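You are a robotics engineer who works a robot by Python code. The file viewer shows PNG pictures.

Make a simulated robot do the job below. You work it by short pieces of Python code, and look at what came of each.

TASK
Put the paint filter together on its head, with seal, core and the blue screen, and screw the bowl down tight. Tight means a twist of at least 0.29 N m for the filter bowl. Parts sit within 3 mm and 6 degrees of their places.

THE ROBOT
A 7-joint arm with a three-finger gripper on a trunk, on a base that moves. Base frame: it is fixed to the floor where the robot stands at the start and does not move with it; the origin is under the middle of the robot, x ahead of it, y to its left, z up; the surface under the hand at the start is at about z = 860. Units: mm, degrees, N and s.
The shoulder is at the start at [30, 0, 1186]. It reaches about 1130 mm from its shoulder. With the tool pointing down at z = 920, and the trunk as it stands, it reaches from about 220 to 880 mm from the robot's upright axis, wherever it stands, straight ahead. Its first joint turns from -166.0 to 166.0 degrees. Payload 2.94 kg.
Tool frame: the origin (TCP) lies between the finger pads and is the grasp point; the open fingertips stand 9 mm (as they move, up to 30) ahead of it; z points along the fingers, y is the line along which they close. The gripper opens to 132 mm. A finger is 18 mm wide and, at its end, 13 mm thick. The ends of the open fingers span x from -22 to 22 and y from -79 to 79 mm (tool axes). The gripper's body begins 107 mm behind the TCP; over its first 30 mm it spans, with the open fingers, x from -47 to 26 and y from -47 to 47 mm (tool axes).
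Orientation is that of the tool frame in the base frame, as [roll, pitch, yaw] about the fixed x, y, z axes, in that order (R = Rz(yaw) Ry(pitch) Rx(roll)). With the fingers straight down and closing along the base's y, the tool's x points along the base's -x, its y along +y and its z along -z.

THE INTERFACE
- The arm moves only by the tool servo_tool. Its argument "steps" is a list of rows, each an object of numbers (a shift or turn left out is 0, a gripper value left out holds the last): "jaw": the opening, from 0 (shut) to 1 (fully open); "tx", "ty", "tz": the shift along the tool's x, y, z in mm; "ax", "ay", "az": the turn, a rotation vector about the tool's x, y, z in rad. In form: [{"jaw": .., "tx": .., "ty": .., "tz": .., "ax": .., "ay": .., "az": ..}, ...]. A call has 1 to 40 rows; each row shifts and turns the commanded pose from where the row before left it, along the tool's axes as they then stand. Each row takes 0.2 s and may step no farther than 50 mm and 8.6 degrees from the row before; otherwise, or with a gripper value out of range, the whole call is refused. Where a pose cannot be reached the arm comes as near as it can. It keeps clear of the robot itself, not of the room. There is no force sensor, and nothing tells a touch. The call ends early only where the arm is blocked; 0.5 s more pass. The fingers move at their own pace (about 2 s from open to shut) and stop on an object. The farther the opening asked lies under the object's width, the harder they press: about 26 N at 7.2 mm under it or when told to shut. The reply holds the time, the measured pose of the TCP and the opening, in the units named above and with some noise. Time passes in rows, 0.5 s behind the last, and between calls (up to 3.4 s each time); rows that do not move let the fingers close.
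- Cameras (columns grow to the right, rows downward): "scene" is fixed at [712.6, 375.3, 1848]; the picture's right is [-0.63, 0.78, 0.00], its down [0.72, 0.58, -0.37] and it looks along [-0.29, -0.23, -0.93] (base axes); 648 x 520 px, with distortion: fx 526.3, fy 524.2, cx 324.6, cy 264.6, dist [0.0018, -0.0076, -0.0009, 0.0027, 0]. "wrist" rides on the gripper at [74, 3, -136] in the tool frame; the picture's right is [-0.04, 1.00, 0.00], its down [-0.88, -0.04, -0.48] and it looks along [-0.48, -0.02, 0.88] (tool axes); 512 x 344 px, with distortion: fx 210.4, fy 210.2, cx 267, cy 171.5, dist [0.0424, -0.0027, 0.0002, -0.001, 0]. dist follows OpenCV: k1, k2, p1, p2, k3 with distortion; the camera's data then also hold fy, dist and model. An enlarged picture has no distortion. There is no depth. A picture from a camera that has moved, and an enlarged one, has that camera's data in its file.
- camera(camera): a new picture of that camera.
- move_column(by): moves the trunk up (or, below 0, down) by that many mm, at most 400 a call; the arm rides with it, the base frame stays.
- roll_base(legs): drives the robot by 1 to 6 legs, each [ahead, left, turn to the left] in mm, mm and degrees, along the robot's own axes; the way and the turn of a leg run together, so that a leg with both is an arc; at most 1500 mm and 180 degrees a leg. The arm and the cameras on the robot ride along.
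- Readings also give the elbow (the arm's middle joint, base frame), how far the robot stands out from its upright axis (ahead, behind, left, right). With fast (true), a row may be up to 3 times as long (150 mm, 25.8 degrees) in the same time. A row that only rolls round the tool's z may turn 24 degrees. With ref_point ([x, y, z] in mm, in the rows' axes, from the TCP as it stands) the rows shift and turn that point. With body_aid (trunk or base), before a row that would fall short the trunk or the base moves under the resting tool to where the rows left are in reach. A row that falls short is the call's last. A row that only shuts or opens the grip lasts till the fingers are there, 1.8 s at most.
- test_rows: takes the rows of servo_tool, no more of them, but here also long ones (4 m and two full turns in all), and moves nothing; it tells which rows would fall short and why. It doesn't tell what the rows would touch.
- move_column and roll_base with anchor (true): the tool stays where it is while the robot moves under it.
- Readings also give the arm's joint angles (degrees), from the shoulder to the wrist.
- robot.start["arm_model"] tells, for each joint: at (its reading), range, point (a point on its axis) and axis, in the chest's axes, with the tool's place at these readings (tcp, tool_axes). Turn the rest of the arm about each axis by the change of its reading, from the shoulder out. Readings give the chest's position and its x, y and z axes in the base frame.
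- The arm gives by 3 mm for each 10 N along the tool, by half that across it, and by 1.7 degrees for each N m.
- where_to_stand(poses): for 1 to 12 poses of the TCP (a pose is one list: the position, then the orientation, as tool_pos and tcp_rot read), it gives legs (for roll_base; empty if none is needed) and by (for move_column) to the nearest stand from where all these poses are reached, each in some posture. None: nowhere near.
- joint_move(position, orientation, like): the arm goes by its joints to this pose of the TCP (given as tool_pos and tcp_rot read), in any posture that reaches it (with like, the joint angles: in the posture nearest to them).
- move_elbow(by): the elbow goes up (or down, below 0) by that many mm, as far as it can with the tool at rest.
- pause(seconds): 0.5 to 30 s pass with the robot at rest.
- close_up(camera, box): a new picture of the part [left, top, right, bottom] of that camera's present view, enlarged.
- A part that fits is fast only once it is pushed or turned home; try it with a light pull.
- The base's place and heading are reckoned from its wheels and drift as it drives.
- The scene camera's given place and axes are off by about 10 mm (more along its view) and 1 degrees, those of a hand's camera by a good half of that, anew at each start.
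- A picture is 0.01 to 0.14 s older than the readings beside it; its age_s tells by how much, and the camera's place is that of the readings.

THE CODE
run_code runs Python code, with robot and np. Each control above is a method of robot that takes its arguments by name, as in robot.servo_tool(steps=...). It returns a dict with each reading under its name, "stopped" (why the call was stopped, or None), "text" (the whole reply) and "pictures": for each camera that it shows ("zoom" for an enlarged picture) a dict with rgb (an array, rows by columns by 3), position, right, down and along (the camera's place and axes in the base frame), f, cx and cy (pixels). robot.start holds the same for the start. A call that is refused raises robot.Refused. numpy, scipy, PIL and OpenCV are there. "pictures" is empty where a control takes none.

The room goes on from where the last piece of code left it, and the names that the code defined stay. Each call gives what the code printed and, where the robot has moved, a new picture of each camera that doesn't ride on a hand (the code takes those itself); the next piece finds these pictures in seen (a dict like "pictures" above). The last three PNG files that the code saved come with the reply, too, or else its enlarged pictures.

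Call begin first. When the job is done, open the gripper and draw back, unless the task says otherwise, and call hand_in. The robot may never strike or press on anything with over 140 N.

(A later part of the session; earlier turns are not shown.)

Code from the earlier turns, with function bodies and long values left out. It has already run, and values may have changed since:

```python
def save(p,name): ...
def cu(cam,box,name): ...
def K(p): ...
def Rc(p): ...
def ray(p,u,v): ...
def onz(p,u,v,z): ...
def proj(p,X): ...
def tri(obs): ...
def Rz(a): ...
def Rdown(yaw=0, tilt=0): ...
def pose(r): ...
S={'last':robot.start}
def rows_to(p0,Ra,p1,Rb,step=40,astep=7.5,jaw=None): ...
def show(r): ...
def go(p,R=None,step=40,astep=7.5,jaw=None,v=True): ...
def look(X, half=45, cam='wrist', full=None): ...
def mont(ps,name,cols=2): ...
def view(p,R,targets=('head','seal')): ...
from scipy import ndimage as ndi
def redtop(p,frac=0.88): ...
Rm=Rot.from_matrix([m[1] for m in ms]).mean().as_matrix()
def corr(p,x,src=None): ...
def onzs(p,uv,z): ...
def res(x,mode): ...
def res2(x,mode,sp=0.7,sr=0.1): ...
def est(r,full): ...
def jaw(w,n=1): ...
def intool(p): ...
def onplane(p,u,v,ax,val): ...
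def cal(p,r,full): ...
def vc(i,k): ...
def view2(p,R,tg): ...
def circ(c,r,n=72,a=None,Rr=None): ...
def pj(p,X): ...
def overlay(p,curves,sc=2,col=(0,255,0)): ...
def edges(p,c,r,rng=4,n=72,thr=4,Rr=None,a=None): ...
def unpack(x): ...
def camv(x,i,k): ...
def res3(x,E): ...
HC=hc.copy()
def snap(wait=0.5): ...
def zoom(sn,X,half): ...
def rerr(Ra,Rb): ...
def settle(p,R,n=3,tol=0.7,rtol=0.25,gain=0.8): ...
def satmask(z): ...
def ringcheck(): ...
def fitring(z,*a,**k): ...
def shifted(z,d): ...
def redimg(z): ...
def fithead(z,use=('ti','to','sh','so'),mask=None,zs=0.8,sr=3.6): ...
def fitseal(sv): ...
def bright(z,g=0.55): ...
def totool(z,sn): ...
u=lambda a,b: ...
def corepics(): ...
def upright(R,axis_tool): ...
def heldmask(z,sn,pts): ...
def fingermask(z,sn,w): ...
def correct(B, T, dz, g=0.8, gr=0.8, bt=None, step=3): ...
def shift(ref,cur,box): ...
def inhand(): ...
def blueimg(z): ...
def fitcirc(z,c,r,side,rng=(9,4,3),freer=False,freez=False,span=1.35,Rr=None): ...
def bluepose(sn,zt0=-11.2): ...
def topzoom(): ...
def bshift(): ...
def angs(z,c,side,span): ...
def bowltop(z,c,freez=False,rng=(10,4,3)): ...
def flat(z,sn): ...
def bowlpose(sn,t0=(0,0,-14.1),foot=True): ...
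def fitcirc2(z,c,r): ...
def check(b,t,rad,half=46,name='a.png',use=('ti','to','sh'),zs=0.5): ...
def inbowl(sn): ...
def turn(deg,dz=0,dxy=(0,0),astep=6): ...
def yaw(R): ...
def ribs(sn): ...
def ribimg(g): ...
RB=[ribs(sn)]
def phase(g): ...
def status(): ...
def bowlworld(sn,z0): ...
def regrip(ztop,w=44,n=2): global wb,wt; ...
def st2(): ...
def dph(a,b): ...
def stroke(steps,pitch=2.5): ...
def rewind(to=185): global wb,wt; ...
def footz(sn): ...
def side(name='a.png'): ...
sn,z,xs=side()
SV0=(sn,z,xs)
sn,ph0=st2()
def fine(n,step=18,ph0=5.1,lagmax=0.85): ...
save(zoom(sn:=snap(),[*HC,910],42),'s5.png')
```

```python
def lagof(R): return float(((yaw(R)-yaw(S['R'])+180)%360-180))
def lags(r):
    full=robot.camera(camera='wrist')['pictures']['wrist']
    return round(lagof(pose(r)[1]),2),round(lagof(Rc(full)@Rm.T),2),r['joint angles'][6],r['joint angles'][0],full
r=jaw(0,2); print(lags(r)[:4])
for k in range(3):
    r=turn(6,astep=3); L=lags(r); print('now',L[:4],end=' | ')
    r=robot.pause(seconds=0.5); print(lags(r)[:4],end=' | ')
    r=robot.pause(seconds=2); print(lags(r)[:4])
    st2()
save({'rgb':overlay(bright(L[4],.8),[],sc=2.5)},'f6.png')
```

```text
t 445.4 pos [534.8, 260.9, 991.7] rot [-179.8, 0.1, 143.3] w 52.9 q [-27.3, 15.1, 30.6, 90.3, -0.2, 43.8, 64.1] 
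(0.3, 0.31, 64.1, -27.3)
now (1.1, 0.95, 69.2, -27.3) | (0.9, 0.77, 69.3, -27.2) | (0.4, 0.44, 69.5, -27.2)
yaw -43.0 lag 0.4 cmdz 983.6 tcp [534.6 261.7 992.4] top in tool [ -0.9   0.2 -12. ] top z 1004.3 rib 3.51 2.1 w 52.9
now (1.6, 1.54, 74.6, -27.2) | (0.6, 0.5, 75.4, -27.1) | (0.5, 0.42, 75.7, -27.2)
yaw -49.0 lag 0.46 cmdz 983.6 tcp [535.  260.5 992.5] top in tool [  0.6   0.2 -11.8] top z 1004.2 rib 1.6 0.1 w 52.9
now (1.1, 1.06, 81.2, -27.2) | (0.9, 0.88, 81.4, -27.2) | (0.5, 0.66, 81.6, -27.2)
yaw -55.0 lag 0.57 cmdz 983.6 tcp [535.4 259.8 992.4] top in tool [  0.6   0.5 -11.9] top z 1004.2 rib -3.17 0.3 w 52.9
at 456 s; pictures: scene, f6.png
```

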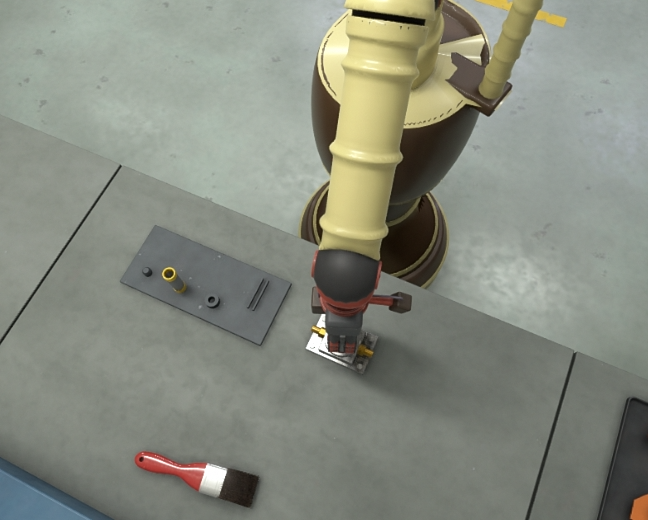

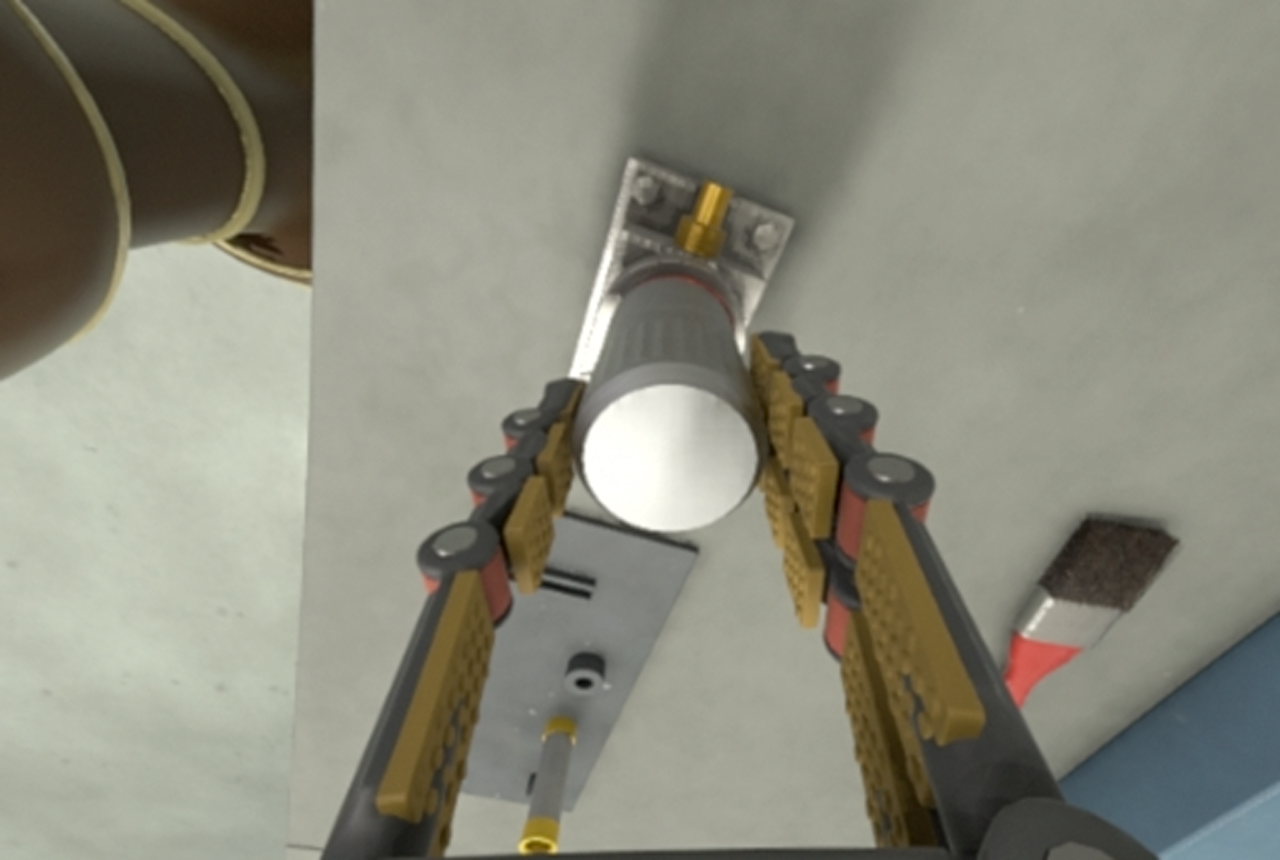

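```python
jaw(64,0); jaw(78,0)
wb=wt=np.array([0,0,-12.])
for k in range(5):
    r=turn(6,astep=3); L=lags(r); print('free now',L[:4],end=' | ')
    r=robot.pause(seconds=0.5); print(lags(r)[:4])
def worldribs(sn,ztop=1004.2):
    c,e,_=bowlworld(sn,ztop)
    z=zoom(sn,sn['p']+sn['R']@[18,0,15],26)
    dd=z['position'][:2]-c[:2]; an=np.degrees(np.arctan2(dd[1],dd[0])); a0=np.round(an/12)*12
    a=np.radians(a0+np.arange(-50,50.01,.25)); zz=c[2]-5.5-np.arange(0,48,.25)
    A,Z=np.meshgrid(a,zz); X=np.c_[c[0]+26.8*np.cos(A.ravel()),c[1]+26.8*np.sin(A.ravel()),Z.ravel()]
    uv=pj(z,X); g=ndi.map_coordinates(z['rgb'].astype(float).mean(2),[uv[:,1],uv[:,0]],order=1,mode='nearest').reshape(A.shape)
    return g,c
turn(-(-90-yaw(S['R'])) ,astep=10)
sn=snap(); g,c=worldribs(sn); print(yaw(sn['R']),c,phase(g)); WR=[g]
turn(-(150-yaw(S['R'])),astep=15)
sn=snap(); g,c=worldribs(sn); print(yaw(sn['R']),c,phase(g)); WR.append(g)
mont([ribimg(g) for g in WR],'r7.png',2)
```

```text
t 457.2 pos [535.3, 258.2, 993.2] rot [-179.9, 0.1, 125.5] w 64.2 q [-27.2, 14.9, 30.7, 90.6, -0.1, 43.7, 81.7] 
t 457.9 pos [536.2, 259.8, 991.8] rot [-179.8, 0.0, 125.6] w 78.6 q [-27.2, 15.0, 30.7, 90.4, -0.1, 43.7, 81.7] 
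free now (0.4, 0.28, 87.9, -27.2) | (0.4, 0.32, 87.8, -27.2)
free now (0.4, 0.26, 93.9, -27.2) | (0.5, 0.35, 93.8, -27.2)
free now (0.5, 0.47, 99.8, -27.2) | (0.5, 0.53, 99.8, -27.2)
free now (0.0, 0.03, 106.3, -27.3) | (0.3, 0.07, 106.2, -27.3)
free now (0.4, 0.32, 111.8, -27.2) | (0.5, 0.39, 111.8, -27.2)
-89.73206009780019 [ 536.12384476  261.43154554 1004.64443848] (3.71, np.int64(9), np.float64(2.7))
150.40789015734313 [ 536.73202152  260.88930823 1003.93109937] (3.83, np.int64(9), np.float64(3.1))
at 469 s; pictures: scene, r7.png
```

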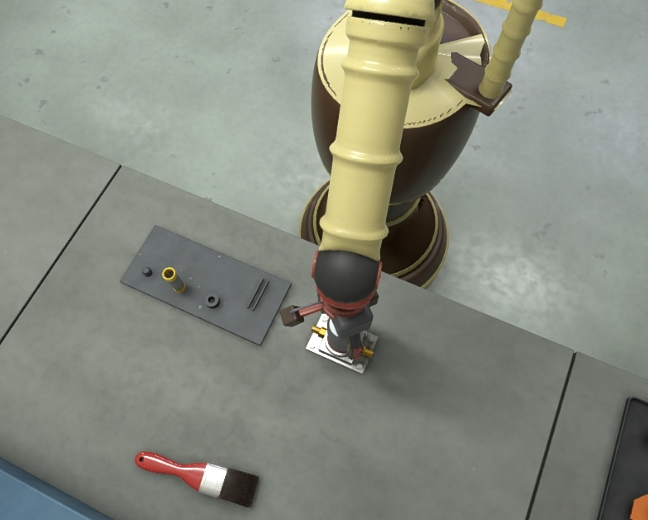

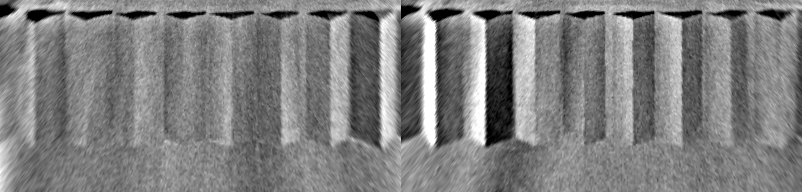

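```python
sn=regrip(1004.2,w=0,n=3)
for k in range(4):
    r=turn(7,astep=3.5); L=lags(r); print('now',L[:4],end=' | ')
    r=robot.pause(seconds=0.5); print(lags(r)[:4])
    sn=snap(); g,c=worldribs(sn); print('    world rib',phase(g),c.round(1)); WR.append(g)
jaw(64,0); jaw(80,0)
sn=snap(); g,c=worldribs(sn); print('released: world rib',phase(g),c.round(1)); WR.append(g)
mont([ribimg(g) for g in WR[1:]],'r8.png',2)
```

```text
top [ 536.7  260.9 1003.9] in tool [ -0.38   0.57 -11.97] tilt [0.02 0.05]
  top [ 536.2  260.6 1004.7] in tool [ -0.05   0.05 -14.08] tilt [0.05 0.05]
t 471.9 pos [535.5, 261.8, 988.5] rot [180.0, 0.0, -29.6] w 60.1 q [-27.3, 15.1, 31.0, 90.3, 0.0, 43.3, -123.1] 
t 473.5 pos [535.4, 262.1, 988.9] rot [179.8, 0.0, -29.6] w 52.6 q [-27.3, 15.0, 31.0, 90.4, -0.1, 43.4, -123.0] 
    top in tool [  0.39   0.55 -14.52]
  rib (1.67, np.int64(5), np.float64(3.1)) cmd [535.6 262.9 981.5] meas [536.  262.1 989.1]
now (1.2, 1.07, -117.0, -27.2) | (0.9, 0.85, -116.6, -27.3)
    world rib (4.29, np.int64(9), np.float64(3.4)) [ 535.9  261.1 1004. ]
now (1.2, 1.31, -109.8, -27.3) | (1.2, 1.1, -109.5, -27.3)
    world rib (4.57, np.int64(9), np.float64(3.4)) [ 536.   260.8 1004.4]
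now (1.4, 1.39, -103.1, -27.3) | (1.1, 0.96, -102.9, -27.2)
    world rib (5.57, np.int64(9), np.float64(3.3)) [ 536.1  260.  1004.2]
now (1.1, 1.04, -96.2, -27.2) | (1.0, 0.91, -96.0, -27.2)
    world rib (5.97, np.int64(9), np.float64(3.4)) [ 536.3  260.  1003.6]
t 482.0 pos [534.5, 259.7, 989.8] rot [179.5, 0.0, -57.6] w 64.5 q [-27.3, 15.1, 30.9, 90.3, 0.0, 43.8, -95.2] 
t 482.9 pos [534.4, 259.8, 990.9] rot [180.0, 0.2, -57.6] w 80.3 q [-27.1, 14.8, 31.0, 90.5, 0.2, 43.3, -95.4] 
released: world rib (5.91, np.int64(9), np.float64(3.0)) [ 535.4  260.1 1004.3]
at 483 s; pictures: scene, r8.png
```

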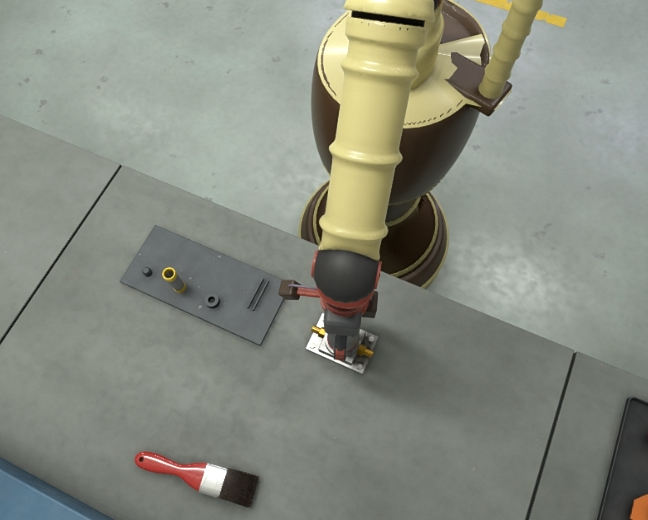

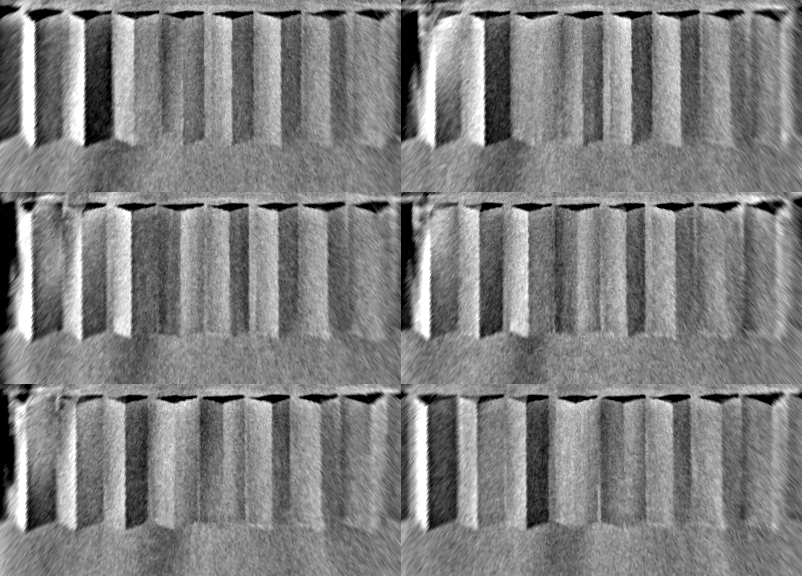

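```python
wb=wt=np.array([0,0,-14.]); turn(-(180-yaw(S['R'])),astep=15)
sn=regrip(1004.2,w=0,n=3)
sn=snap(); g,c=worldribs(sn); print('start world rib',phase(g))
for k in range(6):
    r=turn(14,astep=3.5); L=lags(r); print('now',L[:4],end=' | ')
    sn=snap(); g,c=worldribs(sn); print('    world rib',phase(g),c.round(1),'tcp',sn['p'].round(1)); WR.append(g)
jaw(64,0); jaw(80,0)
sn=snap(); g,c=worldribs(sn); print('released: world rib',phase(g),c.round(1))
robot.pause(seconds=10)
sn=snap(); g,c=worldribs(sn); print('10 s later: world rib',phase(g),c.round(1))
save({'rgb':ribimg(g)},'r9.png')
```

```text
top [ 535.5  261.3 1004.1] in tool [  0.61   0.24 -13.57] tilt [0.14 0.2 ]
t 486.1 pos [533.0, 260.5, 991.2] rot [179.9, -0.2, 0.6] w 60.3 q [-27.3, 14.8, 31.1, 90.5, -0.2, 43.3, -153.0] 
t 487.7 pos [533.4, 260.7, 990.7] rot [179.8, 0.0, 0.6] w 53.3 q [-27.3, 14.9, 31.1, 90.4, -0.2, 43.5, -153.0] 
    top in tool [  0.56   0.25 -13.99]
  rib (5.46, np.int64(7), np.float64(3.0)) cmd [535.9 262.8 981.5] meas [535.1 261.4 990.3]
start world rib (-5.96, np.int64(9), np.float64(2.9))
now (0.9, 0.89, -140.0, -27.1) |     world rib (-5.52, np.int64(9), np.float64(3.2)) [ 535.2  260.5 1005.1] tcp [534.5 261.1 991.3]
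now (1.3, 1.42, -126.3, -27.1) |     world rib (-5.0, np.int64(9), np.float64(2.8)) [ 535.8  260.  1004.1] tcp [536.6 259.7 990.7]
now (1.2, 1.1, -111.8, -27.3) |     world rib (-4.55, np.int64(9), np.float64(3.4)) [ 537.   260.8 1004.3] tcp [537.5 261.  991. ]
now (1.0, 0.85, -97.8, -27.2) |     world rib (-4.11, np.int64(9), np.float64(2.8)) [ 536.5  261.  1004.5] tcp [536.4 262.  991.4]
now (1.1, 0.88, -83.6, -27.2) |     world rib (-3.86, np.int64(9), np.float64(2.9)) [ 535.9  259.6 1004.3] tcp [536.6 258.6 991.1]
now (1.3, 1.11, -70.1, -27.2) |     world rib (-3.46, np.int64(9), np.float64(3.3)) [ 536.   260.3 1004.7] tcp [536.4 260.6 991.3]
t 499.5 pos [533.4, 261.0, 992.0] rot [-179.9, 0.0, -83.5] w 64.2 q [-27.2, 14.7, 31.2, 90.3, 0.0, 43.4, -69.3] 
t 500.3 pos [533.5, 261.1, 992.0] rot [-180.0, -0.1, -83.5] w 79.5 q [-27.3, 14.8, 31.2, 90.3, -0.1, 43.5, -69.2] 
released: world rib (-3.56, np.int64(10), np.float64(3.2)) [ 534.8  260.8 1004.9]
10 s later: world rib (-3.59, np.int64(10), np.float64(3.3)) [ 534.8  260.8 1004.8]
at 511 s; pictures: scene, r9.png
```

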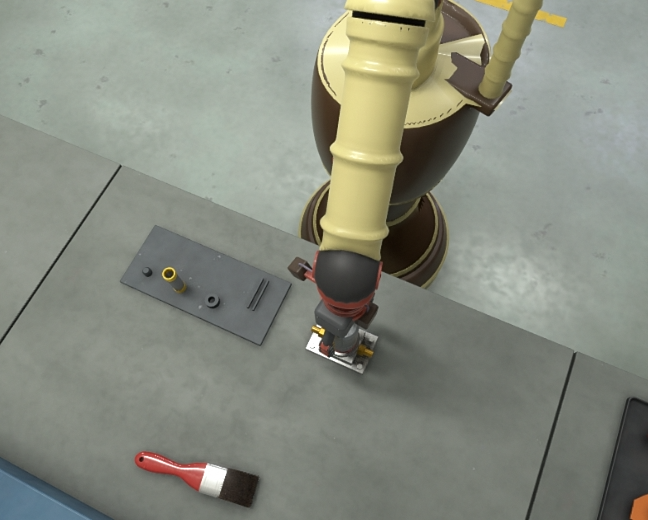

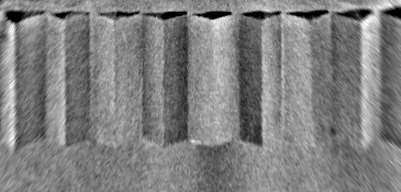

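```python
jaw(120,0)
go(S['p']+[0,0,85],step=15)
go([*HC,1070],Rdown(14),astep=8)
jaw(132,0)
go([470,245,1060],Rdown(14,-15))
go([470,243,1000],Rdown(14,-32),step=15,astep=4)
sn=snap(); z=zoom(sn,[*(HC+0.12*(sn['cam']['position'][:2]-HC)),910],30); zf=zoom(sn,[*HC,945],80)
xs,e=fitcirc2(z,[*HC,902.42],32.71); print(xs,e)
mont([overlay(bright(SV0[1],.75),[],sc=1.5),overlay(bright(z,.75),[],sc=1.5),overlay(bright(zf,.8),[circ([*xs[:2],1004.4],22.66)],sc=1.5)],'fin1.png')
```

```text
t 512.5 pos [533.8, 261.5, 992.2] rot [180.0, -0.1, -83.5] w 119.5 q [-27.3, 14.9, 31.1, 90.2, -0.1, 43.7, -69.2] 
t 514.3 pos [535.7, 261.5, 1077.0] rot [180.0, -0.2, -83.5] w 119.5 q [-27.3, 10.3, 26.9, 89.8, -0.1, 52.9, -69.1] 
t 517.0 pos [534.7, 259.3, 1077.9] rot [-179.9, 0.4, -165.9] w 119.5 q [-27.2, 9.7, 27.1, 90.2, -0.2, 52.4, 13.2] 
t 517.7 pos [534.6, 258.1, 1078.2] rot [-179.9, 0.4, -165.6] w 131.8 q [-27.2, 9.6, 27.1, 90.3, -0.3, 52.5, 13.0] 
t 519.3 pos [467.1, 238.5, 1070.0] rot [179.9, 15.2, -165.8] w 131.8 q [-31.0, -7.5, 33.8, 109.4, -8.5, 29.9, 23.7] 
t 521.4 pos [466.8, 240.6, 1008.6] rot [-179.8, 32.1, -165.6] w 131.8 q [-34.5, -28.0, 66.6, 102.4, -52.5, 13.5, 68.9] 
[535.83083421 260.89261518 902.42      ] 0.0057114774672015756
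at 522 s; pictures: scene, fin1.png
```

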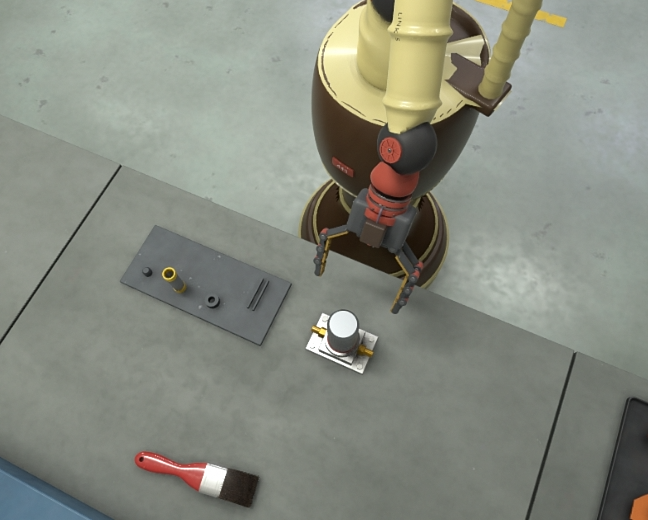

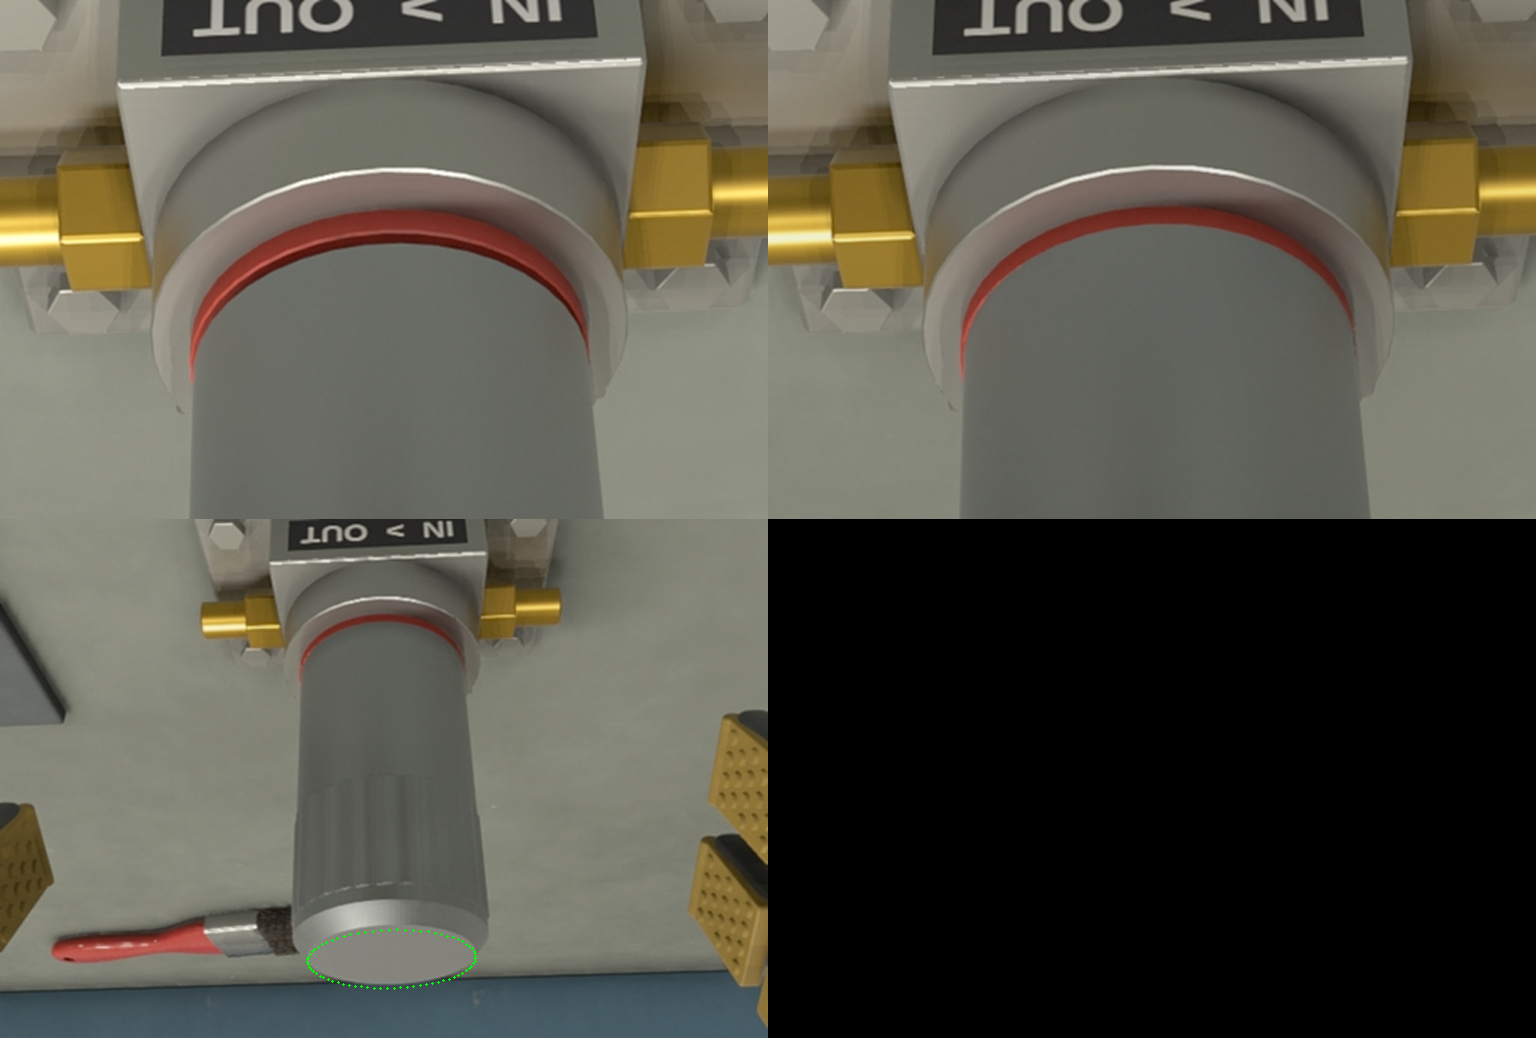

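```python
go([470,243,1080],Rdown(14,-15),step=20,astep=4)
go([470,150,1160],Rdown(0),step=25)
robot.pause(seconds=2)
a=robot.close_up(camera='scene',box=[100,200,420,420])['pictures']['zoom']
b=robot.close_up(camera='scene',box=[290,295,398,382])['pictures']['zoom']
mont([a,b],'fin2.png')
```

```text
t 523.4 pos [466.5, 240.1, 1089.4] rot [-179.9, 15.1, -165.4] w 131.8 q [-31.0, -6.5, 28.9, 111.3, -8.2, 31.8, 22.7] 
t 524.8 pos [470.6, 143.3, 1166.9] rot [179.9, 0.4, -179.6] w 131.8 q [-18.1, -5.6, 21.4, 104.8, 0.0, 58.7, 17.7]
at 527 s; pictures: scene, fin2.png
```

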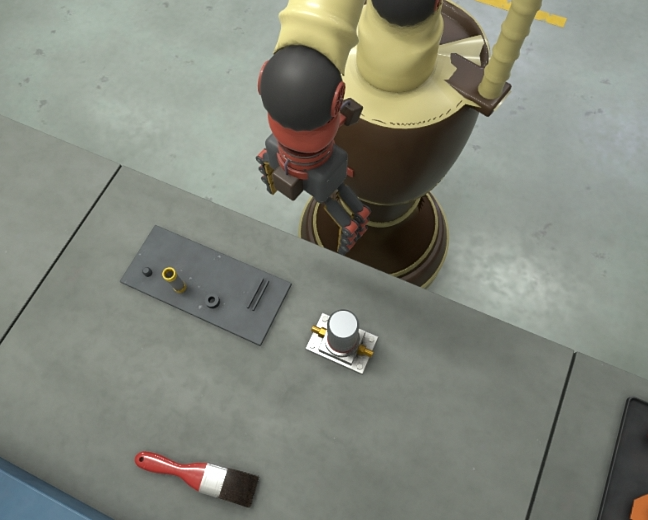

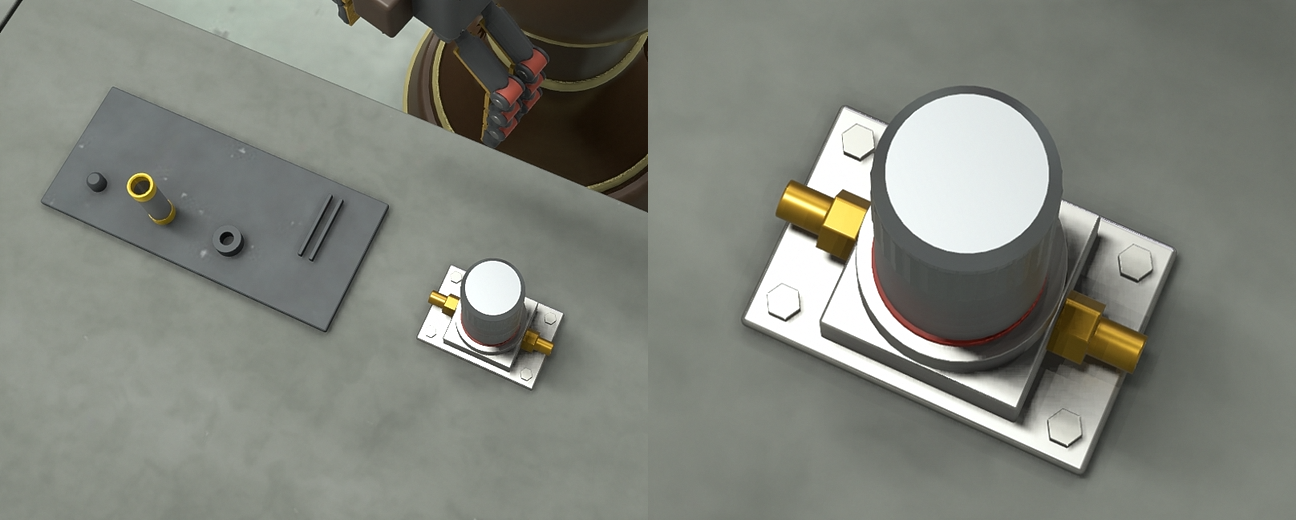

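Request:
hand_in()

```text
Handed in.
```

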